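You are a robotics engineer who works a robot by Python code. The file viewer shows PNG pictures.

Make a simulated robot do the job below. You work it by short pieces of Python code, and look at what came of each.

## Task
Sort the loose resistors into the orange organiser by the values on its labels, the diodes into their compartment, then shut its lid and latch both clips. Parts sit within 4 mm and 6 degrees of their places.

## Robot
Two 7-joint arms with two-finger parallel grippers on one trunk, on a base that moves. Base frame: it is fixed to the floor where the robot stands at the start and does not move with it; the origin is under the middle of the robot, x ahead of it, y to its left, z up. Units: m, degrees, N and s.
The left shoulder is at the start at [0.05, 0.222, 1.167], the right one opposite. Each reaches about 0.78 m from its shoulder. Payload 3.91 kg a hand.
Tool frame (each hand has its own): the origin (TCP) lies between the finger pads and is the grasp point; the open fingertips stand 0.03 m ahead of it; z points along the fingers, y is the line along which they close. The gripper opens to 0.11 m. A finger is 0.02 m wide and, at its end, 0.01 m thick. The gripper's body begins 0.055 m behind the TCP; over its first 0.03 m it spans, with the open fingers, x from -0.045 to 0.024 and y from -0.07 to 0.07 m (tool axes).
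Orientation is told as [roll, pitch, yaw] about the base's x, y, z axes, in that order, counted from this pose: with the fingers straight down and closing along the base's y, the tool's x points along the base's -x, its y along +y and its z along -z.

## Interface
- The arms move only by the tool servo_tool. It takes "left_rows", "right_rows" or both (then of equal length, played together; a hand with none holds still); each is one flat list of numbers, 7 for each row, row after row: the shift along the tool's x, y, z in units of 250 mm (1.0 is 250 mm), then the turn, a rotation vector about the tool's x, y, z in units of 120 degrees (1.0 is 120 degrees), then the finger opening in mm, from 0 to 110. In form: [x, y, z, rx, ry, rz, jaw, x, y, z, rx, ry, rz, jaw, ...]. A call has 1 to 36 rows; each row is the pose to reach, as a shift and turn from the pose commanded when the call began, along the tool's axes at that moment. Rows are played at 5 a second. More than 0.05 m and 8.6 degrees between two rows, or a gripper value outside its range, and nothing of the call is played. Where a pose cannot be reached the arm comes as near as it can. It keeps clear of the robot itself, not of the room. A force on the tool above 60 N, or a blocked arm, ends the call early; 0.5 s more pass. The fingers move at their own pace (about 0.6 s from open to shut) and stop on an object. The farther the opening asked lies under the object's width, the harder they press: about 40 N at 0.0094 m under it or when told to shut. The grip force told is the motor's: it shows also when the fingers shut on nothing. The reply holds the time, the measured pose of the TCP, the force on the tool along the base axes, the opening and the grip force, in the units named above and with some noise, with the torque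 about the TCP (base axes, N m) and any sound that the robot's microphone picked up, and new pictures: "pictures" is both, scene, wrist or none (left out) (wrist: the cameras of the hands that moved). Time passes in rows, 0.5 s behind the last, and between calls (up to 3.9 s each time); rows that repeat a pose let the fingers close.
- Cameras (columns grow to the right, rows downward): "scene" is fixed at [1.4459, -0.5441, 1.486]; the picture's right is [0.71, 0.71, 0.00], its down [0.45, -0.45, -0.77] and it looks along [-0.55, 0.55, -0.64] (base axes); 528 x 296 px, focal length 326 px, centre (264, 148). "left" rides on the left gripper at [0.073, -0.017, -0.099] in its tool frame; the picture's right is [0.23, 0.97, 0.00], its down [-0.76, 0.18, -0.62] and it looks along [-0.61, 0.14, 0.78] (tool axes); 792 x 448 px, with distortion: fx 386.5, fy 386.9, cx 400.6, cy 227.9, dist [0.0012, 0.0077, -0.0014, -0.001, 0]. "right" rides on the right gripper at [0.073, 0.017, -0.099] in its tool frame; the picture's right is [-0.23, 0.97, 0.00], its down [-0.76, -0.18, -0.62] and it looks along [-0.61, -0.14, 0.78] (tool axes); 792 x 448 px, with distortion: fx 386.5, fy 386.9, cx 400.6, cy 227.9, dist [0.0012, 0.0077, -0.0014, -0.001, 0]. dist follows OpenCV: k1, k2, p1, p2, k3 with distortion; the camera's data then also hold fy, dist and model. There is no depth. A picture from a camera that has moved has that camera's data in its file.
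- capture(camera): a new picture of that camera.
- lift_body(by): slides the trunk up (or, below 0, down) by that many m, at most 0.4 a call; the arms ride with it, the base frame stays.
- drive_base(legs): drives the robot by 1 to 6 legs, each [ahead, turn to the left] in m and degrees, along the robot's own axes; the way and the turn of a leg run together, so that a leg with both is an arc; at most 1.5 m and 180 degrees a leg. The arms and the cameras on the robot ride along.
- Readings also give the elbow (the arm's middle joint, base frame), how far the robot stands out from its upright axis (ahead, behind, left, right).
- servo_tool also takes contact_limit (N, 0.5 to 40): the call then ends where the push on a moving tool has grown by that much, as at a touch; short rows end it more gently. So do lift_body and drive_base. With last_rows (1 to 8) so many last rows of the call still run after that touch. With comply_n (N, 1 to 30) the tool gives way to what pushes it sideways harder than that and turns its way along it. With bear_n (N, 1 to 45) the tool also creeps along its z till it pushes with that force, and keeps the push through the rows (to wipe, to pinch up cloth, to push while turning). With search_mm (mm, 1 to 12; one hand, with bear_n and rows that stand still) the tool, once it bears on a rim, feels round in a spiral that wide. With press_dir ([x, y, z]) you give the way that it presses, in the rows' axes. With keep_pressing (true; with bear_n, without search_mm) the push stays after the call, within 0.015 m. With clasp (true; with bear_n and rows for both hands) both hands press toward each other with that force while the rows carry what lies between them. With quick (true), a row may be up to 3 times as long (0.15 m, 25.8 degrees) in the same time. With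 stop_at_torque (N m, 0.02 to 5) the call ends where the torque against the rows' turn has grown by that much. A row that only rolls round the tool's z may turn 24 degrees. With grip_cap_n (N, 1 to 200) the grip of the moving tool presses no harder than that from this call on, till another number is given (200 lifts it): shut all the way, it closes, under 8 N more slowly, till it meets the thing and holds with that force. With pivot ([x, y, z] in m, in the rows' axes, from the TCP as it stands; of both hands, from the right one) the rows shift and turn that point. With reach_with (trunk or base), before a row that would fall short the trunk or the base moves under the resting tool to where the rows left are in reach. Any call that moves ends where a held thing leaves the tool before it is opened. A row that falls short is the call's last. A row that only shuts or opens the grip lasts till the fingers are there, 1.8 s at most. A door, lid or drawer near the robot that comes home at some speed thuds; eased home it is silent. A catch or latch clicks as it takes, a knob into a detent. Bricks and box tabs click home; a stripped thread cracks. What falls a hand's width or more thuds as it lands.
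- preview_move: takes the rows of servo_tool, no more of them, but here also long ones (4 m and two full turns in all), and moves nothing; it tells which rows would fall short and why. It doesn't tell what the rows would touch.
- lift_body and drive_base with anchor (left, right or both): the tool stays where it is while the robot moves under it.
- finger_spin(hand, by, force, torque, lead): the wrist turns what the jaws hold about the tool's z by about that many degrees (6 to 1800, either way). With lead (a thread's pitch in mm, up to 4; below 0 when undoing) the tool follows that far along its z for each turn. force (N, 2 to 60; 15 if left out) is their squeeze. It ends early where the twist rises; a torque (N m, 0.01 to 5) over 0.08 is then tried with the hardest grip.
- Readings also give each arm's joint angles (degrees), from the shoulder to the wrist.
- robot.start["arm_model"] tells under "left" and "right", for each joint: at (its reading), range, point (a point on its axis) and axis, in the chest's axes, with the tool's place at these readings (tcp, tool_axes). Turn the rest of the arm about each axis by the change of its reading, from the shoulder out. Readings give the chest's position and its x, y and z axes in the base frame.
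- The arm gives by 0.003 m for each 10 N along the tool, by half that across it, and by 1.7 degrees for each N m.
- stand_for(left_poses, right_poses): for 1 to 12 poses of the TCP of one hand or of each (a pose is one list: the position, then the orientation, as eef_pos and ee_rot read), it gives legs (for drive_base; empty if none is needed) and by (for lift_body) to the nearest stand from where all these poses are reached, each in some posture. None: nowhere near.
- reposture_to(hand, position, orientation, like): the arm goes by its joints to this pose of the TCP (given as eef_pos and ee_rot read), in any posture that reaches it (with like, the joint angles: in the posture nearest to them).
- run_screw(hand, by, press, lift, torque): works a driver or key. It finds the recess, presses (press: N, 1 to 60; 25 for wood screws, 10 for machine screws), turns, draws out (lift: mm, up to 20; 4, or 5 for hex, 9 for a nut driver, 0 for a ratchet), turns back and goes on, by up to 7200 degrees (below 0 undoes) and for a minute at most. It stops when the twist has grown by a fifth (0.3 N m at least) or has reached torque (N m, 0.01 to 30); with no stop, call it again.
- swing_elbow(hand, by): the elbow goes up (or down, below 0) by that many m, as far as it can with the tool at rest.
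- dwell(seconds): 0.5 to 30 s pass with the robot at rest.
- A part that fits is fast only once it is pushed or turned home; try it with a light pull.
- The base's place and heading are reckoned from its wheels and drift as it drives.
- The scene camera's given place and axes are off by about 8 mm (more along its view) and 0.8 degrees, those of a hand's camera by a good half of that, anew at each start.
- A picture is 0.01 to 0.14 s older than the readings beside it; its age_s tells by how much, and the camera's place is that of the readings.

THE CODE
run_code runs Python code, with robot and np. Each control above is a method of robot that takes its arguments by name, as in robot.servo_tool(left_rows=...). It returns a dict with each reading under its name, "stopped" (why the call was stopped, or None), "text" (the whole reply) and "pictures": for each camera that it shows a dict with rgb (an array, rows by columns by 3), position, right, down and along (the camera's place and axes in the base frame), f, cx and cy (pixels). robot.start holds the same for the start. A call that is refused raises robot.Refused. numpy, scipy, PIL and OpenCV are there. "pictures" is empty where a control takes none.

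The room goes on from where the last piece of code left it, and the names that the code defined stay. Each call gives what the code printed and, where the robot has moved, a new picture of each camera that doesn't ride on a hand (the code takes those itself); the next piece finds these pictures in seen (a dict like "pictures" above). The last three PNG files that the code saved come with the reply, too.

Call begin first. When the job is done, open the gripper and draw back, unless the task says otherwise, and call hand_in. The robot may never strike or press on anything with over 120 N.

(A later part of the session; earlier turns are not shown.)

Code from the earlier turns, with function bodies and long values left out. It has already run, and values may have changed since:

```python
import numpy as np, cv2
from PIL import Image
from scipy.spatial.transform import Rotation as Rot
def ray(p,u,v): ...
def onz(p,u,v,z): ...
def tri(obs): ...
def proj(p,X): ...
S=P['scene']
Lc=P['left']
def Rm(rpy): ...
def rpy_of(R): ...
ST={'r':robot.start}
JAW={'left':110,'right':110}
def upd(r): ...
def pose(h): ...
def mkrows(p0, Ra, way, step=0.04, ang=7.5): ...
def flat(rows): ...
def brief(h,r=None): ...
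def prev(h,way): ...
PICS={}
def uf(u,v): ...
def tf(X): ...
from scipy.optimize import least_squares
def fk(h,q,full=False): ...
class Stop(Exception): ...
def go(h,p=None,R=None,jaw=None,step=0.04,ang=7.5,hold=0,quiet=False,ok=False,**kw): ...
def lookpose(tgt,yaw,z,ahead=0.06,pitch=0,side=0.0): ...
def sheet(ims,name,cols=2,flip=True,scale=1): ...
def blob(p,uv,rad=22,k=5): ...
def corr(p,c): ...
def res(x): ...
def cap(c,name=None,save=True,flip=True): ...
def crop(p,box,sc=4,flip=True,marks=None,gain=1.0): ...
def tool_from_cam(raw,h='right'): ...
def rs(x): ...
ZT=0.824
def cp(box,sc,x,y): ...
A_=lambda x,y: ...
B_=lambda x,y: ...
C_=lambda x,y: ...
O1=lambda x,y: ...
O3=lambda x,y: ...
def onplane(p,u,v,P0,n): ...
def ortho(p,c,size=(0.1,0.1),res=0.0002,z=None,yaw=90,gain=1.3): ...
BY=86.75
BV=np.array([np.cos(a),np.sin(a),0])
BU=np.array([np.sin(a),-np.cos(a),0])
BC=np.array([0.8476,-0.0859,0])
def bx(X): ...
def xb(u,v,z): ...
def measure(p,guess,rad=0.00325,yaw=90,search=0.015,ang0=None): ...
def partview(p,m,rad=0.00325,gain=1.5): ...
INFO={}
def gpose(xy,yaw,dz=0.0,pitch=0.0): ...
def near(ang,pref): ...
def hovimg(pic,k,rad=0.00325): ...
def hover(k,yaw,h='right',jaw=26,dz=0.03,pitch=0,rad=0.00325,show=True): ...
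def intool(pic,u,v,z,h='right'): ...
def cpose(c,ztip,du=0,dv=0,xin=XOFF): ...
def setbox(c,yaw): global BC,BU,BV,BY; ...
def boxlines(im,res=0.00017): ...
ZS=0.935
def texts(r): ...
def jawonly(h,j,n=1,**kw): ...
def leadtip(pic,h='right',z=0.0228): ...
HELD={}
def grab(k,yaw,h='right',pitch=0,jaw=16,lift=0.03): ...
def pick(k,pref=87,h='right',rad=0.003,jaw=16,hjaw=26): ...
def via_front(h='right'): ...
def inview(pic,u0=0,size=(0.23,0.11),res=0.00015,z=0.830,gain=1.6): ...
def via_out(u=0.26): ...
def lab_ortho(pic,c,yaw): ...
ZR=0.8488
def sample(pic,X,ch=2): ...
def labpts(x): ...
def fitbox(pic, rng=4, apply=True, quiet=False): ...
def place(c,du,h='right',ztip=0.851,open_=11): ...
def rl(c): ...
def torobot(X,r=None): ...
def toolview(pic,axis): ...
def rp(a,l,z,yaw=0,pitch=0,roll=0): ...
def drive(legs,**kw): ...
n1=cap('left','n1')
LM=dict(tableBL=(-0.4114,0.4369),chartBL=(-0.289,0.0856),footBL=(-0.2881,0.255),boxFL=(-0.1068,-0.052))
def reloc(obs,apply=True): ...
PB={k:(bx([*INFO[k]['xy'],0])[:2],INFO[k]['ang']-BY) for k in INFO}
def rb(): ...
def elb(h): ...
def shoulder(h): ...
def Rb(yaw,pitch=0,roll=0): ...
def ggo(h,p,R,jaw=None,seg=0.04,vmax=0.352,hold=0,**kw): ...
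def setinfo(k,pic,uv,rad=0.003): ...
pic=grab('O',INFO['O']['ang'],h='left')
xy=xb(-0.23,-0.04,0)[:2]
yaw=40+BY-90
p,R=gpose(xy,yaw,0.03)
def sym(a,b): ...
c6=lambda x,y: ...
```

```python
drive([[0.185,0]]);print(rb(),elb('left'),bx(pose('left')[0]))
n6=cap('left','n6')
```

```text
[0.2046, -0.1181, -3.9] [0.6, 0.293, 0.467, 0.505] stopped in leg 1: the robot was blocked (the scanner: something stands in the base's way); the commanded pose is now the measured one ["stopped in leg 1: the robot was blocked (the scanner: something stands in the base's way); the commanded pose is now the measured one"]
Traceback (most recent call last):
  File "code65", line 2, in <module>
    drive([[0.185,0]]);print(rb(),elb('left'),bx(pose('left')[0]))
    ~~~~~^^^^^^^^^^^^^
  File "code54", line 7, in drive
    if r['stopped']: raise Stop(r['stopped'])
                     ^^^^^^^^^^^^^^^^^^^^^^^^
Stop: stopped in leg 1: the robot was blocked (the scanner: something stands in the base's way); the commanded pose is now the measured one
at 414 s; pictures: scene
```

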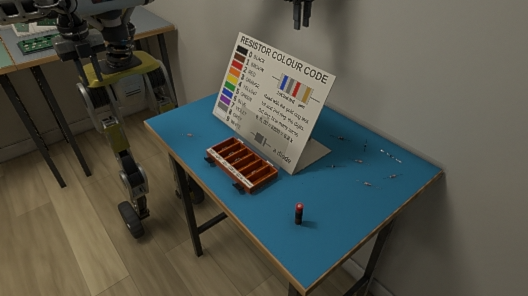

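```python
print(rb(),bx(shoulder('left')),elb('left'),bx(pose('left')[0]))
def simlegs(legs,s=None):
    u,v,h=rb() if s is None else s
    for d,t in legs:
        a,b=np.radians(h),np.radians(h+t)
        if abs(t)<1e-6: u+=d*np.cos(a);v+=d*np.sin(a)
        else: u+=d/(b-a)*(np.sin(b)-np.sin(a));v+=-d/(b-a)*(np.cos(b)-np.cos(a))
        h+=t
    return np.array([u,v,h])
def sh_at(s,h='left'):
    a=np.radians(s[2]);l=0.2222 if h=='left' else -0.2222
    return np.array([s[0]+0.05*np.cos(a)-l*np.sin(a),s[1]+0.05*np.sin(a)+l*np.cos(a)])
for extra in ([],[[*xb(-0.5,0.35,0.95),0,0,0]],[[*xb(-0.3,0.36,0.85),0,0,0]]):
  for tgt in ([*INFO['N']['xy'],0.851,0,0,116.5],[*INFO['E']['xy'],0.851,0,0,20],[*INFO['E']['xy'],0.851,0,-20,20]):
    r=robot.stand_for(left_poses=[[float(x) for x in q] for q in [tgt]+extra])
    if r['legs'] is None: print(None);continue
    s_=simlegs(r['legs']);print(r['legs'],r['by'],'stand',s_,'shoulder',sh_at(s_))
print([bx(onz(Lc,u,v,0))for u,v in[(283,20),(445,75)]])
cb=BC.copy(),BY
print('legs from n1',[bx(onz(n1,*uf(*uv),0)) for uv in[(278,418)]],[bx(onz(n1,*uf(*uv),z)) for uv in[(275,397),(440,440)] for z in(0.1,0.15,0.2)])
```

```text
[-0.6594 -0.0734 -0.3242] [-0.6097  0.148   1.207 ] [-0.3884  0.328   1.2879] [-0.1025  0.3281  1.1598]
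[[0.0, -20.6], [0.6408, 0.0], [0.0, 20.6]] 0.0 stand [-0.0609 -0.3022 -0.3242] shoulder [-0.0096 -0.0803]
[[0.0, -20.6], [0.6408, 0.0], [0.0, 20.6]] 0.0 stand [-0.0609 -0.3022 -0.3242] shoulder [-0.0096 -0.0803]
[[0.0, -20.6], [0.6408, 0.0], [0.0, 20.6]] 0.0 stand [-0.0609 -0.3022 -0.3242] shoulder [-0.0096 -0.0803]
[[0.0, -63.4], [-0.1677, 0.0], [0.0, 3.4]] -0.2 stand [ -0.7337   0.077  -60.3242] shoulder [-0.5159  0.1436]
None
None
[[0.0, -20.6], [0.6408, 0.0], [0.0, 20.6]] -0.1 stand [-0.0609 -0.3022 -0.3242] shoulder [-0.0096 -0.0803]
[[0.0, -20.6], [0.6408, 0.0], [0.0, 20.6]] -0.1 stand [-0.0609 -0.3022 -0.3242] shoulder [-0.0096 -0.0803]
[[0.0, -20.6], [0.6408, 0.0], [0.0, 20.6]] -0.1 stand [-0.0609 -0.3022 -0.3242] shoulder [-0.0096 -0.0803]
[array([-0.3415, -0.0794,  0.    ]), array([-0.3339,  0.3792,  0.    ])]
legs from n1 [array([-0.3595,  0.3915,  0.    ])] [array([-0.3275,  0.3889,  0.1   ]), array([-0.3361,  0.3725,  0.15  ]), array([-0.3447,  0.356 ,  0.2   ]), array([-0.3286, -0.0515,  0.1   ]), array([-0.3372, -0.0479,  0.15  ]), array([-0.3457, -0.0443,  0.2   ])]
at 414 s; pictures: scene
```

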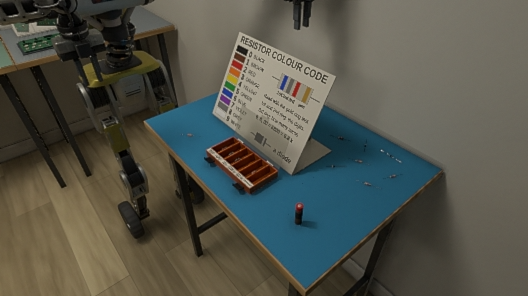

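```python
print(simlegs([[-0.03,0],[0,-76],[-0.11,0],[0,31]]),sh_at(simlegs([[-0.03,0],[0,-76],[-0.11,0],[0,31]])))
drive([[-0.03,0],[0,-76],[-0.115,0],[0,31]]);print(rb(),bx(shoulder('left')),elb('left'),bx(pose('left')[0]))
cap('left','n7')
```

```text
[ -0.7154   0.0337 -45.3242] [-0.5223  0.1543]
[0.1551, 0.0007, -50.0] [0.601, 0.293, 0.466, 0.505] None []
[ -0.7162   0.0421 -46.4242] [-0.5207  0.1578  1.2066] [-0.2372  0.1187  1.2856] [-0.0384 -0.0815  1.1591]
at 420 s; pictures: scene, n7.png
```

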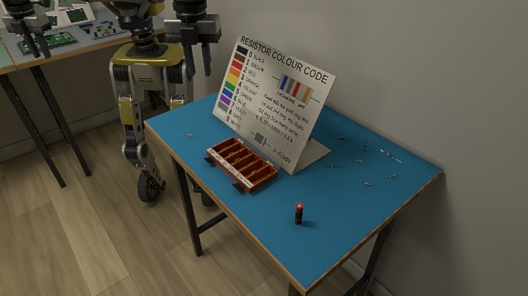

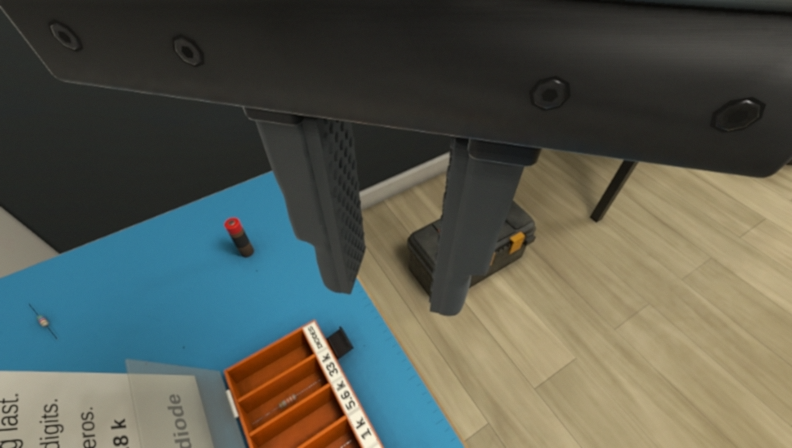

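```python
n7=PICS['n7'];print(bx(onz(n7,*uf(224,370),ZR)),bx(onz(n7,*uf(315,320),ZR)))
ggo('left',xb(0.0,0.03,1.165),Rb(-25))
ggo('left',xb(0.015,0.18,1.165),Rb(-10))
ggo('left',xb(-0.012,0.325,1.16),Rb(0),hold=3,jaw=70)
n8=cap('left','n8')
```

```text
[0.1068 0.037  0.8488] [ 0.1046 -0.066   0.8488]
tcp [-0.0009  0.0307  1.1657] elbow [-0.2325  0.1837  1.2815] q [113.1, 53.2, -101.1, 45.3, 94.1, -104.9, 12.5]
tcp [0.0142 0.179  1.1657] elbow [-0.2461  0.2598  1.2703] q [120.5, 67.5, -104.7, 43.8, 88.1, -108.0, 10.8]
tcp [-0.0137  0.3251  1.163 ] elbow [-0.2821  0.3269  1.2366] q [129.9, 82.9, -100.1, 45.5, 71.7, -114.3, 4.6]
at 430 s; pictures: scene, n8.png
```

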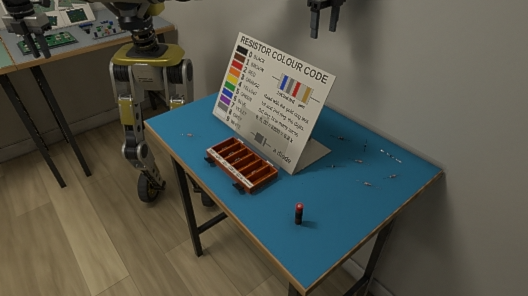

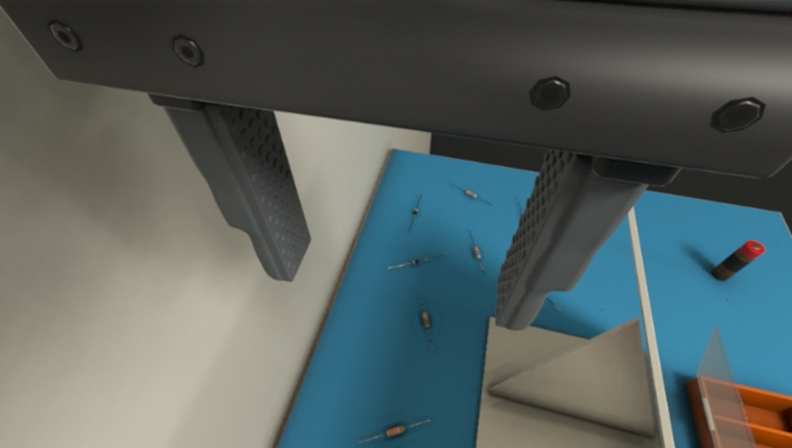

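```python
LM.update(footBR=(0.1321,0.2565),boxBR=(0.1068,0.052),boxFR=(0.1068,-0.052),tableBR=(0.4023,0.434))
reloc([('footBR',onz(n8,*uf(489,317),ZT+0.003)),('tableBR',onz(n8,*uf(389,148),ZT)),('boxBR',onz(n8,*uf(698,375),ZR)),('boxBR',onz(n7,*uf(224,370),ZR)),('boxFR',onz(n7,*uf(315,320),ZR))])
setinfo('N',n8,(395,431));setinfo('E',n8,(426,319))
print('edge',bx(onz(n8,*uf(276,447),ZT)),'chart top',bx(onz(n8,*uf(630,210),1.093)),bx(onz(n8,*uf(662,447),1.093)))
print(rb(),bx(shoulder('left')),elb('left'),bx(pose('left')[0]))
```

```text
box at [ 0.868  -0.1001] yaw 87.08642175181073 res mm [[-3.1, 0.2], [-0.9, -4.6], [-1.4, 1.5], [1.1, 2.1], [4.4, 0.8]]
N {'xy': array([0.8798, 0.2394]), 'ang': np.float64(115.5), 'score': np.float32(0.2082877), 'area': np.float64(146.68000000000004), 'off': np.float64(0.0)} [-0.0055  0.3397] rel ang 118.41357824818927
E {'xy': array([1.001 , 0.2229]), 'ang': np.float64(19.5), 'score': np.float32(0.04448801), 'area': np.float64(145.32000000000002), 'off': np.float64(-0.2)} [0.1163 0.3294] rel ang 22.413578248189268
edge [-0.0441  0.4502  0.824 ] chart top [0.0844 0.2271 1.093 ] [-0.0327  0.2333  1.093 ]
[ -0.7171   0.0645 -47.0864] [-0.521   0.1776  1.2053] [-0.2797  0.3443  1.2366] [-0.0114  0.3393  1.163 ]
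at 430 s; pictures: none, as the robot has not moved
```

```python
jawonly('left',26,2)
ggo('left',xb(0.005,0.335,1.14),Rb(0),vmax=0.358)
r=upd(robot.swing_elbow(hand='left',by=0.04));print(elb('left'),r['stopped'],texts(r),r['left_joint angles'])
ggo('left',xb(0.012,0.335,1.02),Rb(0),vmax=0.358,seg=0.03)
ggo('left',xb(0.0,0.34,0.905),Rb(0),vmax=0.358,seg=0.03,hold=3)
n9=cap('left','n9');print(bx(shoulder('left')))
```

```text
tcp [0.0056 0.334  1.1382] elbow [-0.2642  0.3304  1.2399] q [124.2, 80.4, -101.4, 39.9, 75.9, -108.7, 3.3]
[-0.2716  0.3389  1.2575] None ['left hand out of reach, approached as far as the arm can: row 1'] [144.1, 79.4, -132.2, 41.1, 87.1, -104.2, 4.5]
tcp [0.0114 0.3356 1.0208] elbow [-0.2746  0.3529  1.2285] q [126.0, 84.8, -133.7, 45.5, 98.2, -86.5, 6.3]
tcp [-0.0013  0.3392  0.9049] elbow [-0.268   0.3358  1.2019] q [101.1, 82.1, -137.8, 44.9, 119.1, -66.0, 2.8]
[-0.5207  0.1791  1.206 ]
at 443 s; pictures: scene, n9.png
```

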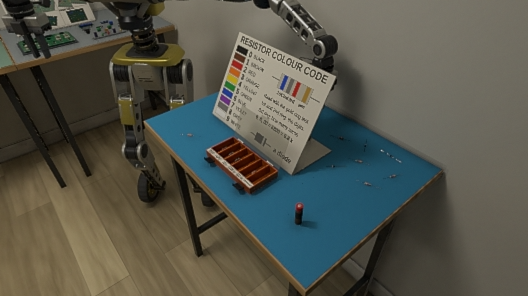

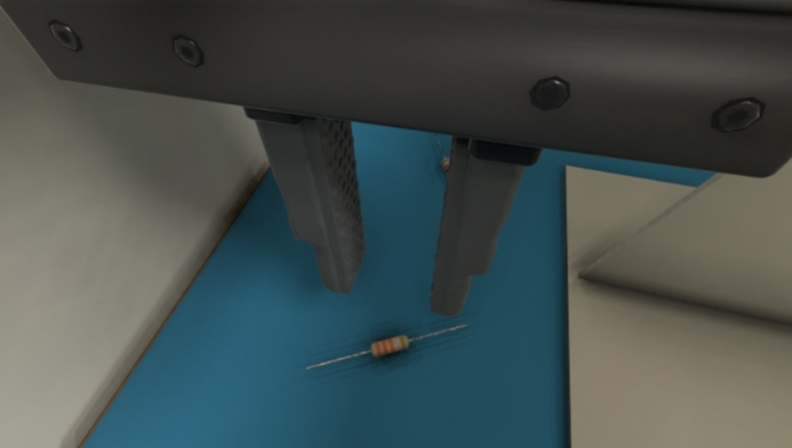

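```python
setinfo('N',n9,(390,346));sb=bx(onz(n9,*uf(579,276),ZT+0.003));print('strut foot',sb,'top',bx(onplane(n8,*uf(638,319),xb(sb[0],0,0),BU)),'foot',bx(onz(n9,*uf(570,447),ZT+.003)),'edge',bx(onz(n9,*uf(80,447),ZT)))
b=bx([*INFO['N']['xy'],0]);ra=(INFO['N']['ang']-BY+90)%180
ggo('left',xb(b[0],b[1]+0.004,0.895),Rb(ra),vmax=0.358)
m=hover('N',INFO['N']['ang'],h='left',rad=0.003,jaw=24);print(elb('left'))
```

```text
N {'xy': array([0.8811, 0.2402]), 'ang': np.float64(115.5), 'score': np.float32(0.29999995), 'area': np.float64(132.20000000000002), 'off': np.float64(0.0)} [-0.0043  0.3406] rel ang 118.41357824818927
strut foot [0.0528 0.2543 0.827 ] top [0.0528 0.2001 1.0326] foot [-0.0271  0.263   0.827 ] edge [-0.0702  0.4511  0.824 ]
tcp [-0.0047  0.3442  0.894 ] elbow [-0.2781  0.3487  1.1847] q [98.6, 85.3, -129.1, 47.8, 112.1, -68.3, 122.8]
left pos [0.8823, 0.2396, 0.881] rot [-0.2, 0.1, 115.5] F [-0.2, 0.6, 0.4] gap 0.0237 gF 0.0 q [94.8, 83.3, -129.9, 46.4, 116.3, -65.6, 122.5] stop None
N {'xy': array([0.8806, 0.2397]), 'ang': np.float64(115.25), 'score': np.float32(0.29999995), 'area': np.float64(127.52000000000002), 'off': np.float64(0.0)} shift mm [-0.4764 -0.5045]
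[-0.2723  0.3397  1.1812]
at 450 s; pictures: scene, hov_N.png
```

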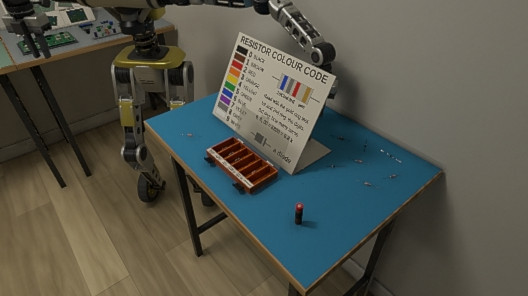

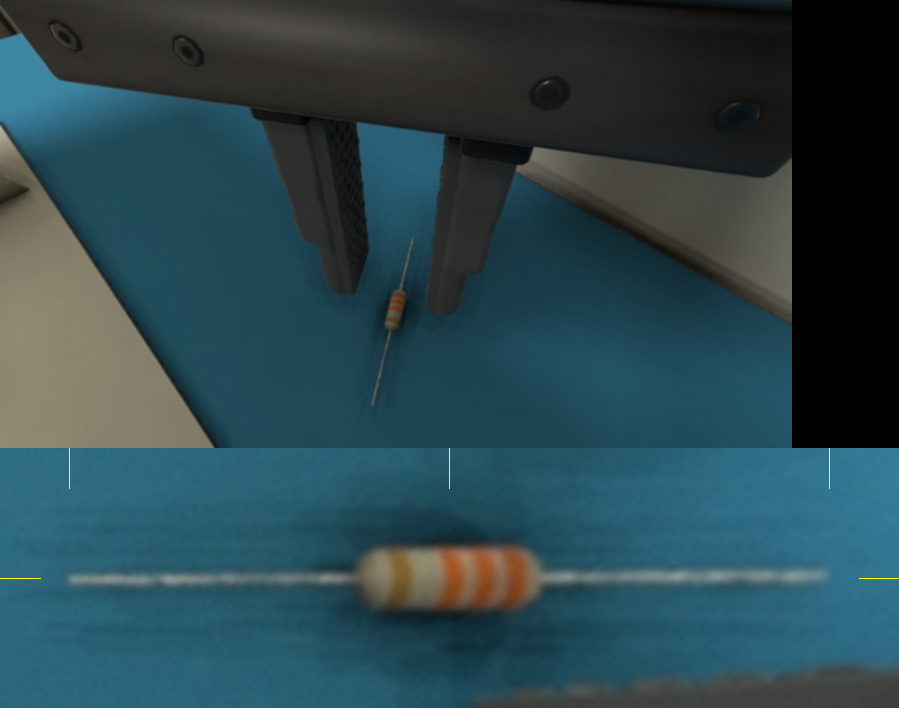

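```python
pic=grab('N',INFO['N']['ang'],h='left');print(elb('left'))
Image.fromarray(crop(pic,(280,180,560,448),3,gain=1.6)).save('a.png')
ggo('left',xb(0.0,0.343,0.893),Rb(118),vmax=0.36)
ggo('left',xb(0.0,0.343,0.895),Rb(0),vmax=0.36)
ggo('left',xb(0.012,0.333,1.02),Rb(0),vmax=0.36,seg=0.03)
ggo('left',xb(0.008,0.33,1.16),Rb(0),vmax=0.36,seg=0.03)
print(ST['r']['left_finger_gap'])
```

```text
at grasp err mm [-1.1912 -1.2479 -0.7   ] None
gap 0.0054 lead tip 0.03560000000000006 0.0004999999999999918
[-0.2739  0.3451  1.1791]
tcp [0.0002 0.3438 0.8911] elbow [-0.2694  0.3413  1.1787] q [91.5, 83.4, -122.6, 44.3, 113.5, -69.2, 121.5]
tcp [-0.0008  0.3431  0.8952] elbow [-0.2744  0.3435  1.1737] q [83.0, 84.4, -110.5, 44.9, 110.0, -70.7, 4.4]
tcp [0.0131 0.333  1.0199] elbow [-0.2759  0.3416  1.1925] q [99.4, 84.8, -95.3, 43.9, 87.9, -93.6, 5.9]
tcp [0.007  0.3319 1.1589] elbow [-0.26    0.312   1.2372] q [119.7, 75.3, -84.0, 33.4, 63.4, -114.6, -0.5]
0.0054
at 471 s; pictures: scene, a.png
```

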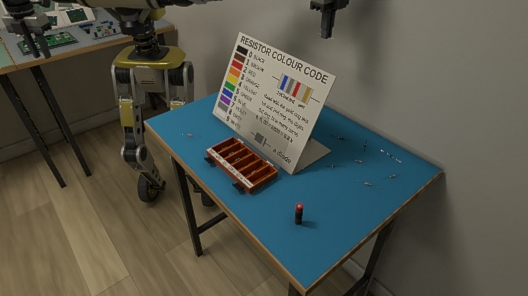

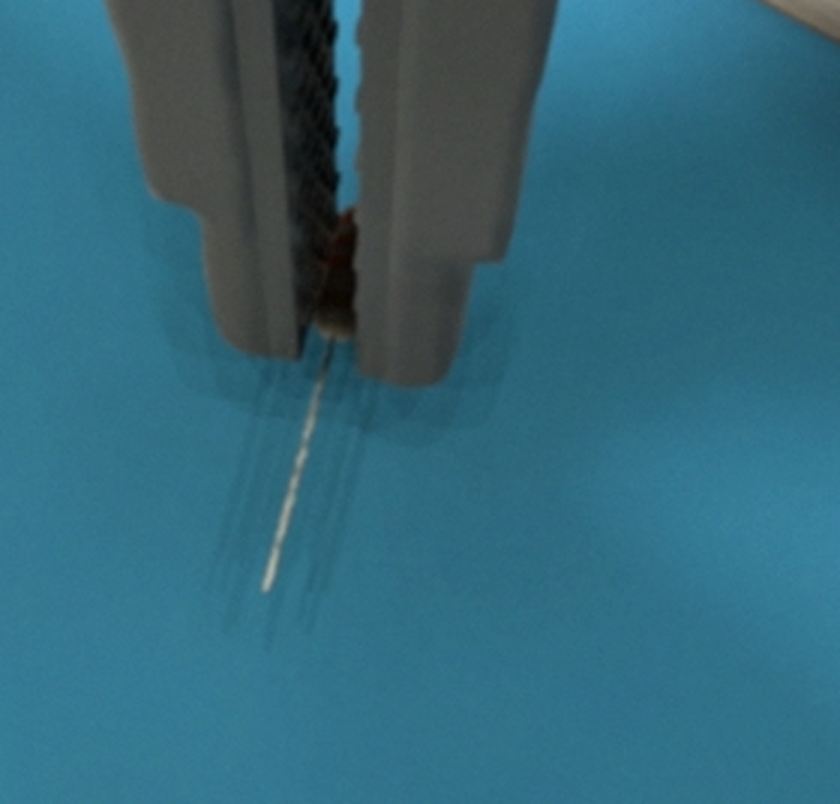

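```python
ggo('left',xb(0.01,0.18,1.165),Rb(-10))
ggo('left',xb(-0.05,-0.03,1.165),Rb(-30))
ggo('left',*rp(0.36,0.12,1.13))
print(torobot(ST['r']['left_elbow']),rb())
h=rb()[2]
legs=[[0,-90-h],[0.46,0],[0.45,90]];print(simlegs(legs))
drive(legs);print(rb(),ST['r']['left_finger_gap'])
```

```text
tcp [0.0104 0.1788 1.1659] elbow [-0.2413  0.2616  1.239 ] q [112.0, 66.2, -84.3, 44.7, 77.2, -114.3, 13.5]
tcp [-0.0475 -0.031   1.1645] elbow [-0.2286  0.1641  1.2478] q [106.5, 47.3, -82.6, 51.8, 87.1, -112.2, 21.7]
tcp [-0.3838 -0.1194  1.1314] elbow [-0.239   0.124   1.2633] q [108.5, 38.7, -83.8, 113.9, 110.4, -100.0, 78.1]
[0.282  0.3906 1.2633] [ -0.7171   0.0645 -47.0864]
[-0.4307 -0.682   0.    ]
[0.4027, -0.7539, -1.9] [0.405, 0.293, 0.453, 0.503] None ['cut short: leg 3']
[-0.4315 -0.6766  1.0136] 0.0054
at 496 s; pictures: scene
```

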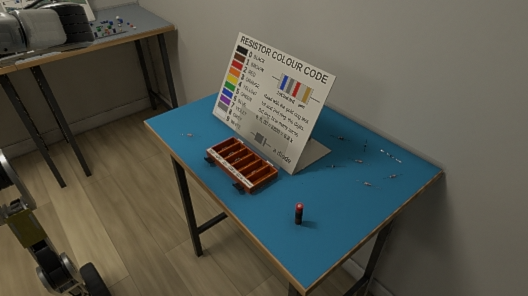

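```python
legs=[[0.165,0],[0.39,87.5]];print(simlegs(legs))
drive(legs);print(rb(),ST['r']['left_finger_gap'],bx(pose('right')[0]),bx(pose('left')[0]))
jawonly('right',110,3);s1=cap('right','s1');s2=cap('left','s2')
```

```text
[-0.0158 -0.4249 88.5136]
[0.8267, -0.5231, 87.6] [0.405, 0.293, 0.453, 0.503] None ['cut short: leg 2']
[-0.0198 -0.4245 90.5136] 0.0054 [ 0.1477 -0.0975  1.0804] [-0.1432 -0.0684  1.1293]
at 503 s; pictures: scene, s1.png, s2.png
```

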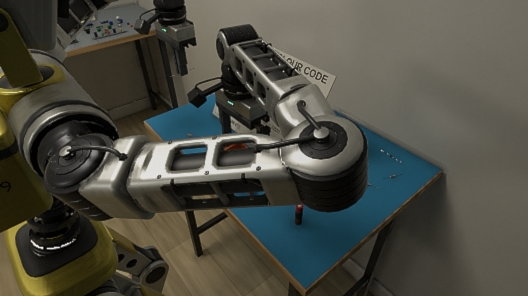

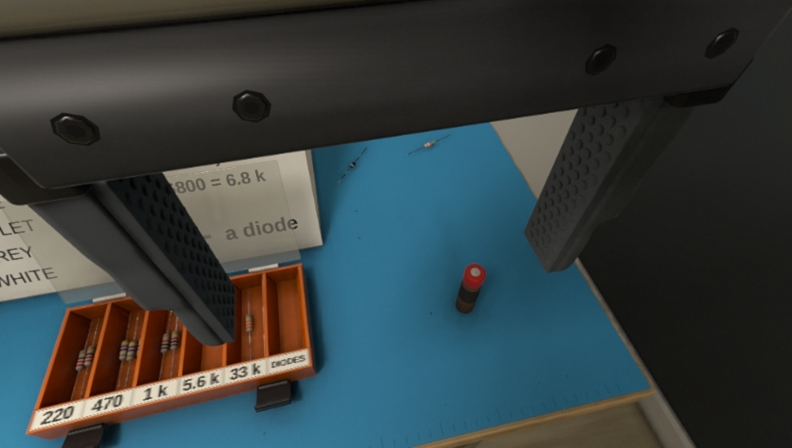

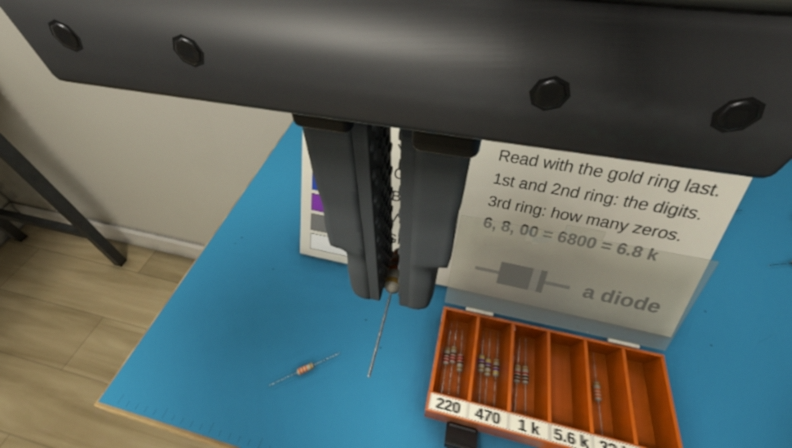

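```python
LM['boxFL']=(-0.1068,-0.052)
reloc([('boxBR',onz(s1,*uf(303,263),ZR)),('boxFR',onz(s1,*uf(315,371),ZR)),('boxFL',onz(s1,*uf(27,432),ZR))])
fitbox(s1);fitbox(s2,apply=False);print(rb())
go('right',xb(0.33,-0.15,1.06),Rb(90),jaw=26)
setinfo('O',s2,(305,370))
print(HELD,leadtip(s2,'left'))
go('left',xb(-0.10,-0.05,0.97),Rb(90),quiet=True)
place('33k',0.0015,h='left')
```

```text
box at [ 0.854  -0.0934] yaw 85.9038619583536 res mm [[0.7, -1.8], [-1.0, 2.2], [0.3, -0.4]]
box shift u,v mm, deg [-1.7778  2.4544  0.7957] ncc 0.97
box shift u,v mm, deg [ 2.8277 -1.39    0.1118] ncc 0.97
[-0.0008 -0.4329 90.9004]
right pos [1.1758, -0.2594, 1.0604] rot [0.0, 0.1, 87.1] F [0.4, -0.1, 0.1] gap 0.0916 gF 0.0 q [104.6, 90.6, -88.8, 133.6, 100.9, -101.6, 44.5] stop None
O {'xy': array([ 0.6211, -0.12  ]), 'ang': np.float64(36.0), 'score': np.float32(0.12524226), 'area': np.float64(138.80000000000004), 'off': np.float64(0.2)} [-0.2293 -0.0424] rel ang 39.30043384679233
{'right': {'k': 'I', 'xin': np.float64(6.938893903907228e-17)}, 'left': {'k': 'N', 'xin': np.float64(-0.002399999999999937)}} (np.float64(0.03560000000000006), np.float64(0.0004999999999999918))
box shift u,v mm, deg [ 0.6339 -0.8458  0.2439] ncc 0.98
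release err mm u,v,z [ 0.0645 -0.8026  0.4   ] None
at 517 s; pictures: scene, placed_N.png
```

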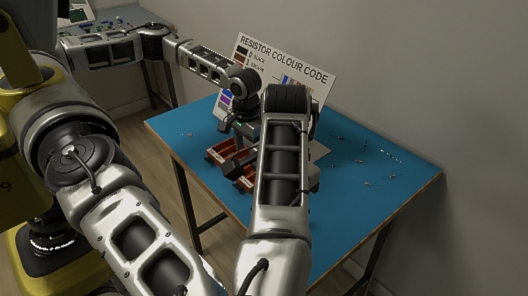

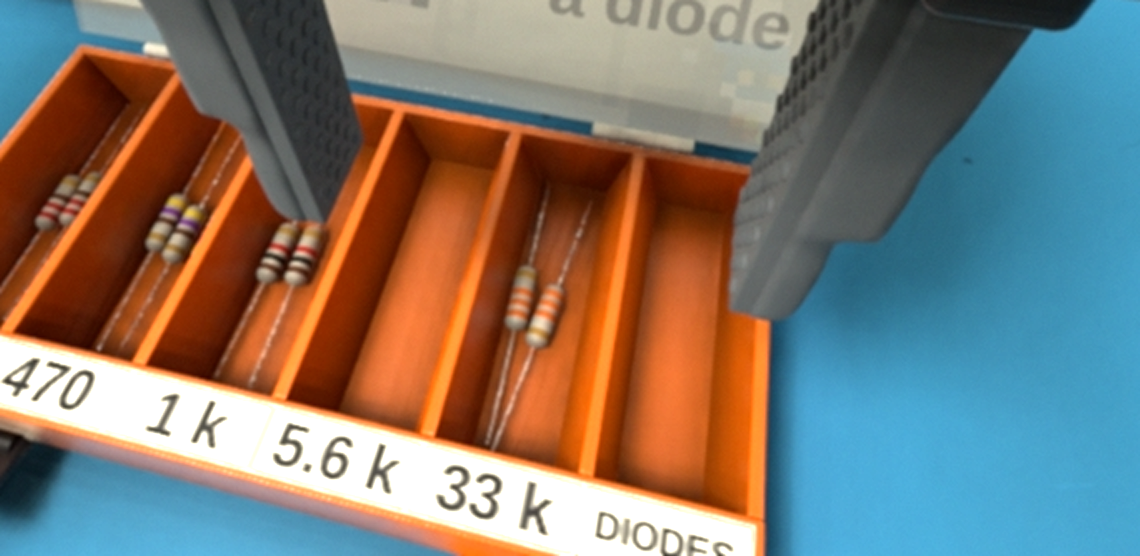

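```python
go('left',xb(-0.1,-0.03,ZS),Rb(90),jaw=26,quiet=True)
pick('O',h='left')
place('33k',0.0072,h='left')
```

```text
left pos [0.6208, -0.1215, 0.8794] rot [0.2, 0.1, 35.7] F [1.1, 0.7, 0.6] gap 0.0257 gF 0.0 q [84.2, 53.3, -105.5, 111.5, 78.7, -72.8, 8.8] stop None
O {'xy': array([ 0.6191, -0.1193]), 'ang': np.float64(36.25), 'score': np.float32(0.27108616), 'area': np.float64(119.36000000000003), 'off': np.float64(0.0)} shift mm [-1.9123  0.6824]
at grasp err mm [ 0.5671 -0.2164 -0.6   ] None
gap 0.0054 lead tip 0.03660000000000006 0.0004999999999999918
box shift u,v mm, deg [1.4927 0.1447 0.0361] ncc 0.97
release err mm u,v,z [-0.6421  0.2804 -0.4   ] None
at 539 s; pictures: scene, pick_O.png, placed_O.png
```

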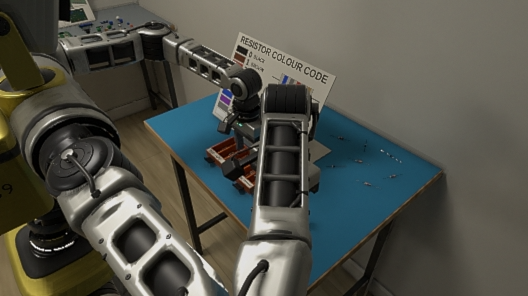

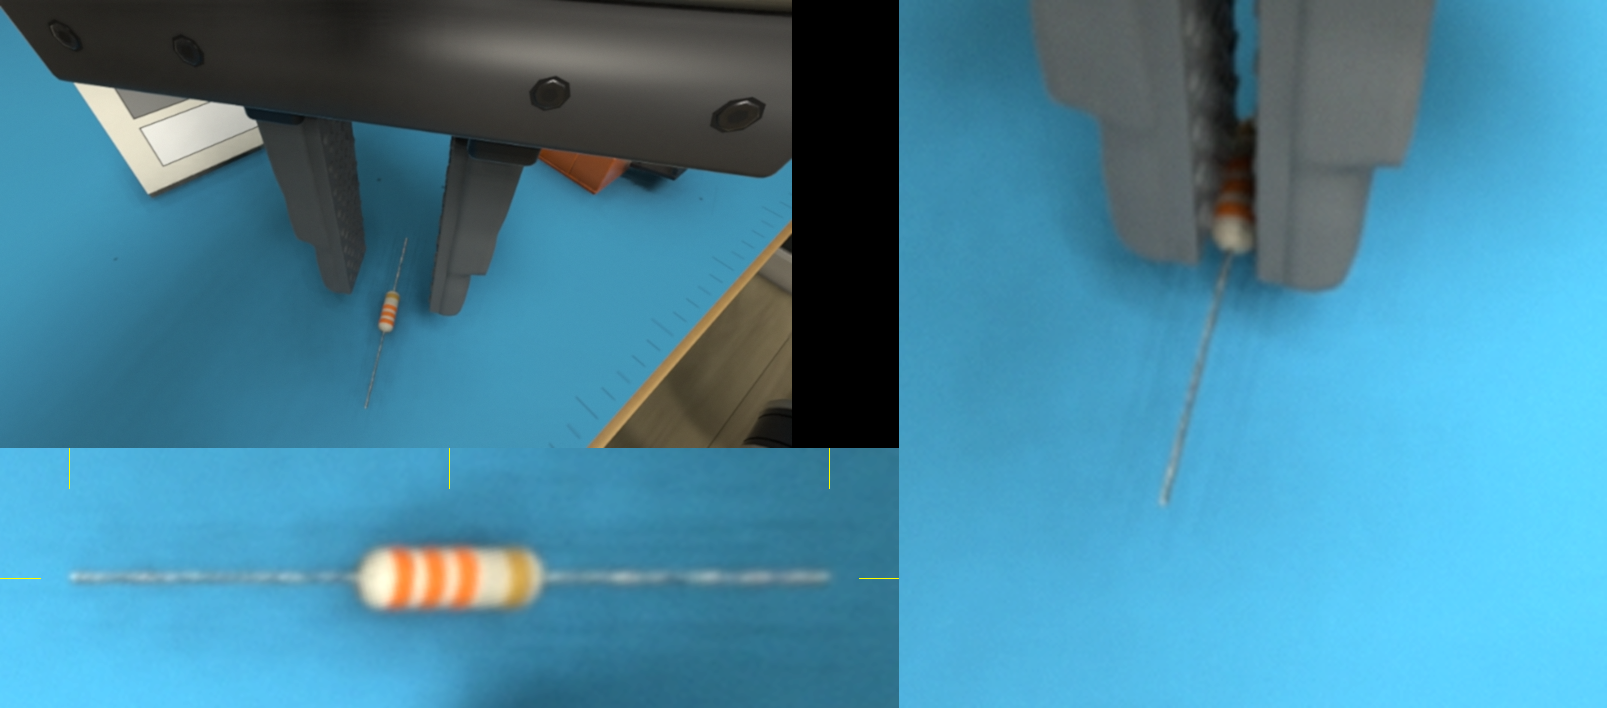

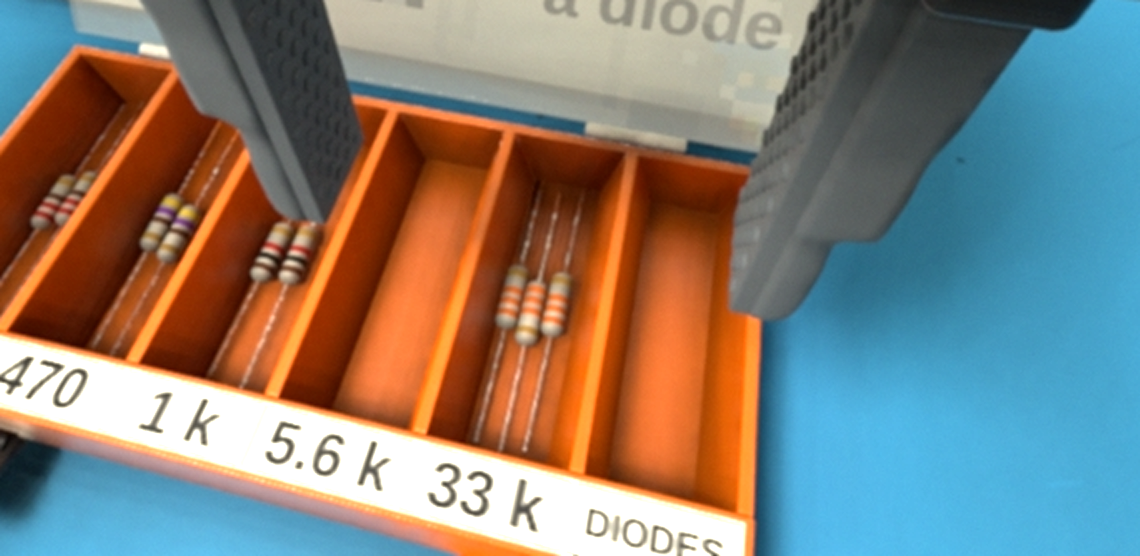

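```python
go('left',xb(0.0,-0.06,1.0),Rb(90),quiet=True,jaw=26)
go('left',*rp(0.30,0.20,1.10))
print(ST['r']['chest position'])
r=upd(robot.lift_body(by=-0.035));print(r['chest position'],r['stopped'])
legs=[[0,-31],[0.14,0],[0,55]];print(simlegs(legs),sh_at(simlegs(legs),'right'))
drive(legs);print(rb(),bx(shoulder('right')),bx(pose('right')[0]),elb('right'))
jawonly('right',110,3);s3=cap('right','s3')
```

```text
left pos [0.6401, -0.2133, 1.0989] rot [-0.3, -0.2, 87.3] F [1.1, 0.3, -0.3] gap 0.0261 gF 0.0 q [105.8, 58.9, -81.3, 131.7, 111.1, -100.4, 75.4] stop None
[0.8254, -0.5246, 1.1781]
[0.825, -0.525, 1.145] None
[  0.0665  -0.3113 114.7604] [ 0.2474 -0.1729]
[0.8992, -0.4147, 112.0] [0.348, 0.293, 0.528, 0.583] None []
[  0.0624  -0.3202 115.1604] [ 0.245  -0.1764  1.1455] [0.2519 0.082  1.024 ] [ 0.5084 -0.0355  1.1491]
at 550 s; pictures: scene, s3.png
```

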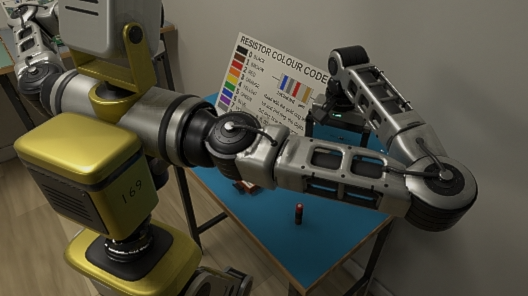

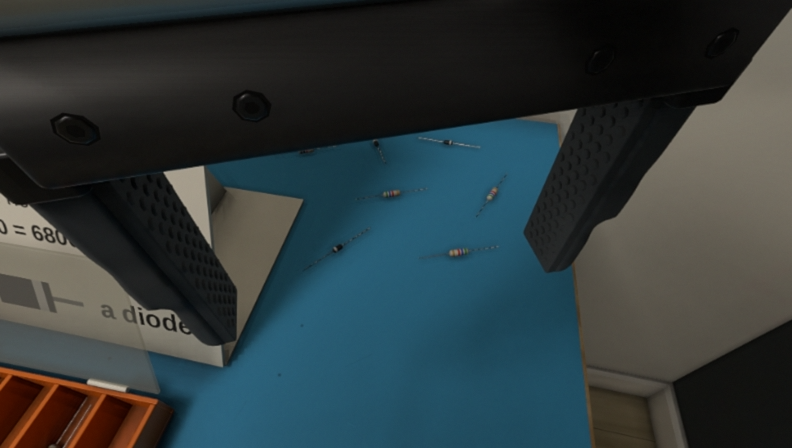

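```python
def plate_d(P,u0,u1,a,b):
    a,b=np.array(a),np.array(b);d=b-a;t=np.clip((P[:,1:]-a)@d/(d@d),0,1)
    q=np.column_stack([np.clip(P[:,0],u0,u1),a+t[:,None]*d]);return np.linalg.norm(P-q,axis=1)
VW=0.440
def clear(h,p=None,R=None,el=None):
    if p is None: p,R=pose(h)
    sg=1 if h=='right' else -1;pts=[];nm=[]
    for z in np.arange(-0.19,-0.10,0.02): pts.append([*(p+R@[0,0,z]),0.038]);nm.append('wrist')
    for x in(-0.024,0.024):
        for y in np.linspace(-0.056,0.056,5):
            for z in(-0.055,-0.102): pts.append([*(p+R@[x,y,z]),0.002]);nm.append('body')
    pts.append([*(p+R@[-0.033,0,-0.075]),0.02]);nm.append('plug')
    pts.append([*(p+R@[0.08,0.017*sg,-0.116]),0.026]);nm.append('cam')
    el=np.array(ST['r'][h+'_elbow']) if el is None else el;w=p+R@[0,0,-0.19]
    for t,r_ in[(0,0.066),(0.15,0.058),(0.3,0.05),(0.45,0.04),(0.6,0.036),(0.75,0.036),(0.9,0.036)]: pts.append([*(el+(w-el)*t),r_]);nm.append('fore%.2f'%t)
    pts=np.array(pts);P=np.array([bx(q) for q in pts[:,:3]]);out={}
    for n,d in dict(chart=plate_d(P,-0.289,0.133,(0.085,0.824),(0.231,1.092)),lid=plate_d(P,-0.107,0.107,(0.055,0.852),(0.10,0.96)),wall=VW-P[:,1]).items():
        d=d-pts[:,3];i=d.argmin();out[n]=(round(float(d[i]),3),nm[i])
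    return out
def cgo(h,p,R,jaw=None,seg=0.05,margin=0.012,hold=0,quiet=False,**kw):
    p0,Ra=pose(h);rv=Rot.from_matrix(Ra.T@R).as_rotvec();p=np.array(p,float)
    n=int(max(1,np.ceil(np.linalg.norm(p-p0)/seg),np.ceil(np.degrees(np.linalg.norm(rv))/25)))
    for i in range(1,n+1):
        pi,Ri=p0+(p-p0)*i/n,Ra@Rot.from_rotvec(rv*i/n).as_matrix()
        c=clear(h,pi,Ri,np.array(ST['r'][h+'_elbow'])+0.5*(pi-pose(h)[0]))
        if min(v[0] for v in c.values())<margin: print(c,bx(pi));raise Stop('too close')
        go(h,pi,Ri,jaw=jaw,step=0.025,quiet=True,hold=hold if i==n else 0,**kw)
    if not quiet: print('tcp',bx(pose(h)[0]),clear(h),'q',ST['r'][h+'_joint angles'])
print(clear('right'),bx(onz(s3,*uf(158,397),ZR)),bx(onz(s3,*uf(303,199),ZT+.003)))
cgo('right',xb(0.20,-0.04,1.0),Rb(90))
cgo('right',xb(0.03,-0.04,0.95),Rb(90),jaw=70,hold=4);s4=cap('right','s4');fitbox(s4,rng=14);fitbox(s4)
for k,uv in dict(B=(457,252),C=(492,193),D=(391,193)).items(): setinfo(k,s3,uv)
print(rb(),bx(onz(s3,*uf(303,199),ZT+.003)),bx(onz(s3,*uf(555,124),ZT)),bx(onz(s3,*uf(500,119),ZT)))
```

```text
{'chart': (0.13, 'plug'), 'lid': (0.145, 'body'), 'wall': (0.308, 'plug')} [0.0997 0.0513 0.8488] [0.1248 0.2557 0.827 ]
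tcp [0.2307 0.0343 1.0151] {'chart': (0.149, 'plug'), 'lid': (0.137, 'body'), 'wall': (0.354, 'plug')} q [108.6, 90.3, -91.7, 143.9, 103.8, -99.9, 65.1]
tcp [0.1901 0.026  1.0039] {'chart': (0.132, 'plug'), 'lid': (0.116, 'body'), 'wall': (0.36, 'plug')} q [105.4, 79.4, -92.7, 143.9, 102.8, -95.1, 78.5]
box shift u,v mm, deg [-14. -14.   0.] ncc -1.0
box shift u,v mm, deg [-4. -4.  0.] ncc -1.0
B {'xy': array([1.1525, 0.1134]), 'ang': np.float64(18.0), 'score': np.float32(0.06988874), 'area': np.float64(123.84000000000002), 'off': np.float64(0.2)} [0.3042 0.239 ] rel ang 21.160420424164514
C {'xy': array([1.1862, 0.1924]), 'ang': np.float64(62.0), 'score': np.float32(0.03694346), 'area': np.float64(125.64000000000003), 'off': np.float64(0.6000000000000001)} [0.3335 0.3197] rel ang 65.16042042416451
D {'xy': array([1.0821, 0.1777]), 'ang': np.float64(19.0), 'score': np.float32(0.039780065), 'area': np.float64(141.76000000000002), 'off': np.float64(0.4)} [0.2304 0.2994] rel ang 22.160420424164514
[  0.0804  -0.3022 115.1604] [0.1428 0.2737 0.827 ] [0.4068 0.4571 0.824 ] [0.3396 0.454  0.824 ]
at 557 s; pictures: scene, s4.png
```

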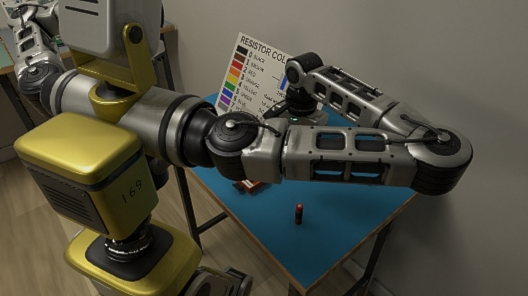

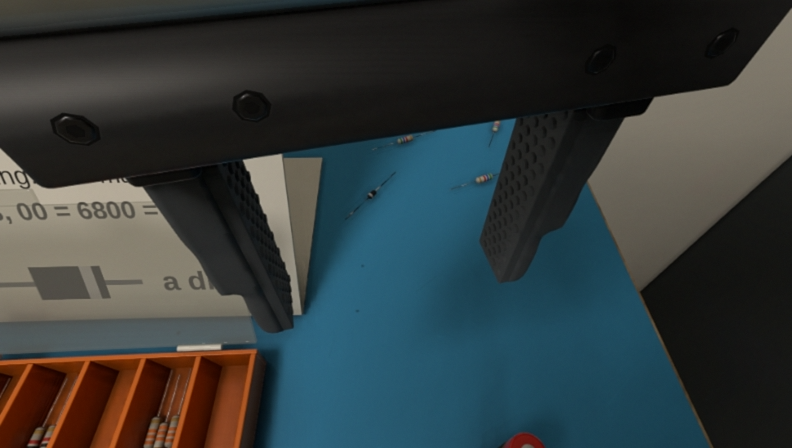

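```python
print(ST['r']['text'][-400:])
setbox(BC+BU*0.018+BV*0.018,BY)
_go2=go
def go(h,p=None,R=None,jaw=None,step=0.04,ang=7.5,hold=0,quiet=False,ok=False,**kw):
    p0,Ra=pose(h)
    if p is None:p=p0
    if R is None:R=Ra
    R=np.array(R,float)
    if R.shape==(3,):R=Rm(R)
    if jaw is None:jaw=JAW[h]
    JAW[h]=jaw
    rows=mkrows(p0,Ra,[(p,R,jaw)],step,ang)
    rows+= [rows[-1]]*hold
    more=len(rows)>36
    r=upd(robot.servo_tool(**{h+'_rows':flat(rows[:30] if more else rows)},**kw))
    t=[l for l in texts(r) if l!=r['stopped']]
    if t: print('TEXT',t)
    if r['stopped'] and not ok:
        brief(h); raise Stop(r['stopped'])
    if more and not r['stopped']: return go(h,p,R,jaw,step,ang,hold,quiet,ok,**kw)
    if not ok and np.linalg.norm(pose(h)[0]-p)>0.009: brief(h);raise Stop('fell short')
    if not quiet: brief(h)
    return r
r=upd(robot.lift_body(by=0.03));print(bx(shoulder('right')))
cgo('right',xb(0.16,0.05,1.0),Rb(90))
cgo('right',xb(0.07,0.005,0.96),Rb(90))
cgo('right',xb(0.0,-0.035,0.95),Rb(90),jaw=70,hold=4);s4=cap('right','s4');x,sc=fitbox(s4,rng=12,apply=False)
if sc>0.8: fitbox(s4,rng=12);fitbox(s4)
print(rb(),bx(onz(s3,*uf(303,199),ZT+.003)),bx(onz(s3,*uf(555,124),ZT)),bx(onz(s3,*uf(500,119),ZT)))
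```

```text
1 is at the shoulder); short by 0.013 m and 1.0 degrees)
right joints allow a turn about the tool's z of: [90.0, -250.0]
trunk travel left (down, up): [-0.387, 0.095]
robot x, y, heading: [0.8992, -0.4147, 112.0]
stands out: [0.348, 0.293, 0.528, 0.57]
chest position: [0.9016, -0.4105, 1.1455]
chest axes: [[-0.3735, 0.9276, -0.0001], [-0.9276, -0.3735, 0.0], [-0.0001, 0.0001, 1.0]]
stops so far: 2
[ 0.2441 -0.1768  1.1729]
tcp [0.16   0.0485 0.9986] {'chart': (0.106, 'plug'), 'lid': (0.095, 'body'), 'wall': (0.335, 'fore0.00')} q [101.8, 71.7, -98.7, 139.3, 94.2, -89.1, 92.5]
tcp [0.071  0.0045 0.9594] {'chart': (0.123, 'plug'), 'lid': (0.078, 'plug'), 'wall': (0.266, 'fore0.00')} q [94.9, 47.2, -101.4, 136.9, 86.3, -82.0, 114.8]
tcp [-0.0009 -0.035   0.9505] {'chart': (0.113, 'fore0.00'), 'lid': (0.101, 'plug'), 'wall': (0.252, 'fore0.00')} q [92.0, 27.8, -100.5, 129.7, 84.9, -81.3, 127.3]
box shift u,v mm, deg [-4.6012 -1.2042  0.359 ] ncc 0.98
box shift u,v mm, deg [-4.6012 -1.2042  0.359 ] ncc 0.98
box shift u,v mm, deg [-0.0229 -0.0007  0.0055] ncc 0.98
[  0.065   -0.3195 114.7958] [0.1311 0.256  0.827 ] [0.3962 0.4378 0.824 ] [0.329  0.4351 0.824 ]
at 565 s; pictures: scene, s4.png
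```

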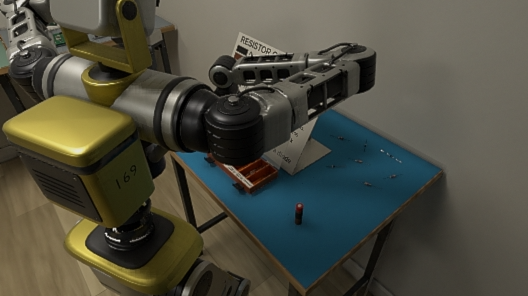

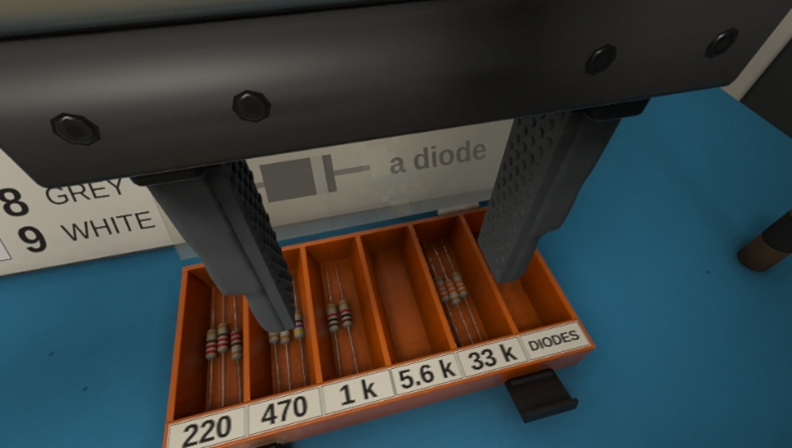

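```python
ZS2=0.945
def out_path():
    cgo('right',xb(0.075,0.003,ZS2),Rb(90),jaw=26,quiet=True)
    cgo('right',xb(0.17,0.05,ZS2),Rb(90),quiet=True)
    cgo('right',xb(0.26,0.13,ZS2),Rb(90),quiet=True)
def in_path():
    cgo('right',xb(0.26,0.13,ZS2),Rb(90),quiet=True)
    cgo('right',xb(0.17,0.045,ZS2),Rb(90),quiet=True)
    cgo('right',xb(0.09,0.0,ZS2),Rb(90),quiet=True)
def pick2(k,pref,rad=0.003,jaw=16,hjaw=26,pitch=0):
    h='right';yaw=near(INFO[k]['ang'],pref+BY-90)
    p,R=gpose(INFO[k]['xy'],yaw,0.06,pitch);cgo(h,p,R,jaw=hjaw)
    m=hover(k,yaw,h,jaw=hjaw,rad=rad,show=False,pitch=pitch)
    if m is None: raise Stop('not found')
    yaw=near(m['ang'],yaw);a=hovimg(PICS['hov'],k,rad);c=clear(h,*gpose(INFO[k]['xy'],yaw,0,pitch));print(c)
    if min(v[0] for v in c.values())<0.008: raise Stop('too close')
    pic=grab(k,yaw,h,jaw=jaw,pitch=pitch)
    b=crop(pic,(280,212,516,448),3,gain=1.4)
    Image.fromarray(np.hstack([a,b[:a.shape[0]]])).save('pick_%s.png'%k)
out_path();pick2('B',200)
```

```text
tcp [0.2935 0.2206 0.909 ] {'chart': (0.113, 'plug'), 'lid': (0.171, 'plug'), 'wall': (0.156, 'body')} q [84.0, 79.0, -98.9, 99.4, 86.4, -75.7, -64.9]
right pos [1.1536, 0.1132, 0.8832] rot [-0.1, -0.2, -162.1] F [-0.1, 0.9, -0.1] gap 0.0261 gF 0.1 q [80.6, 77.7, -100.1, 97.7, 85.4, -71.1, -65.0] stop None
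B {'xy': array([1.1485, 0.1113]), 'ang': np.float64(17.75), 'score': np.float32(0.2734273), 'area': np.float64(64.52000000000001), 'off': np.float64(0.2)} shift mm [-3.9397 -2.1808]
{'chart': (0.118, 'plug'), 'lid': (0.168, 'plug'), 'wall': (0.159, 'body')}
at grasp err mm [-1.3105 -0.6163 -0.1   ] None
gap 0.0051 lead tip 0.04280000000000008 0.0003999999999999924
at 582 s; pictures: scene, pick_B.png
```

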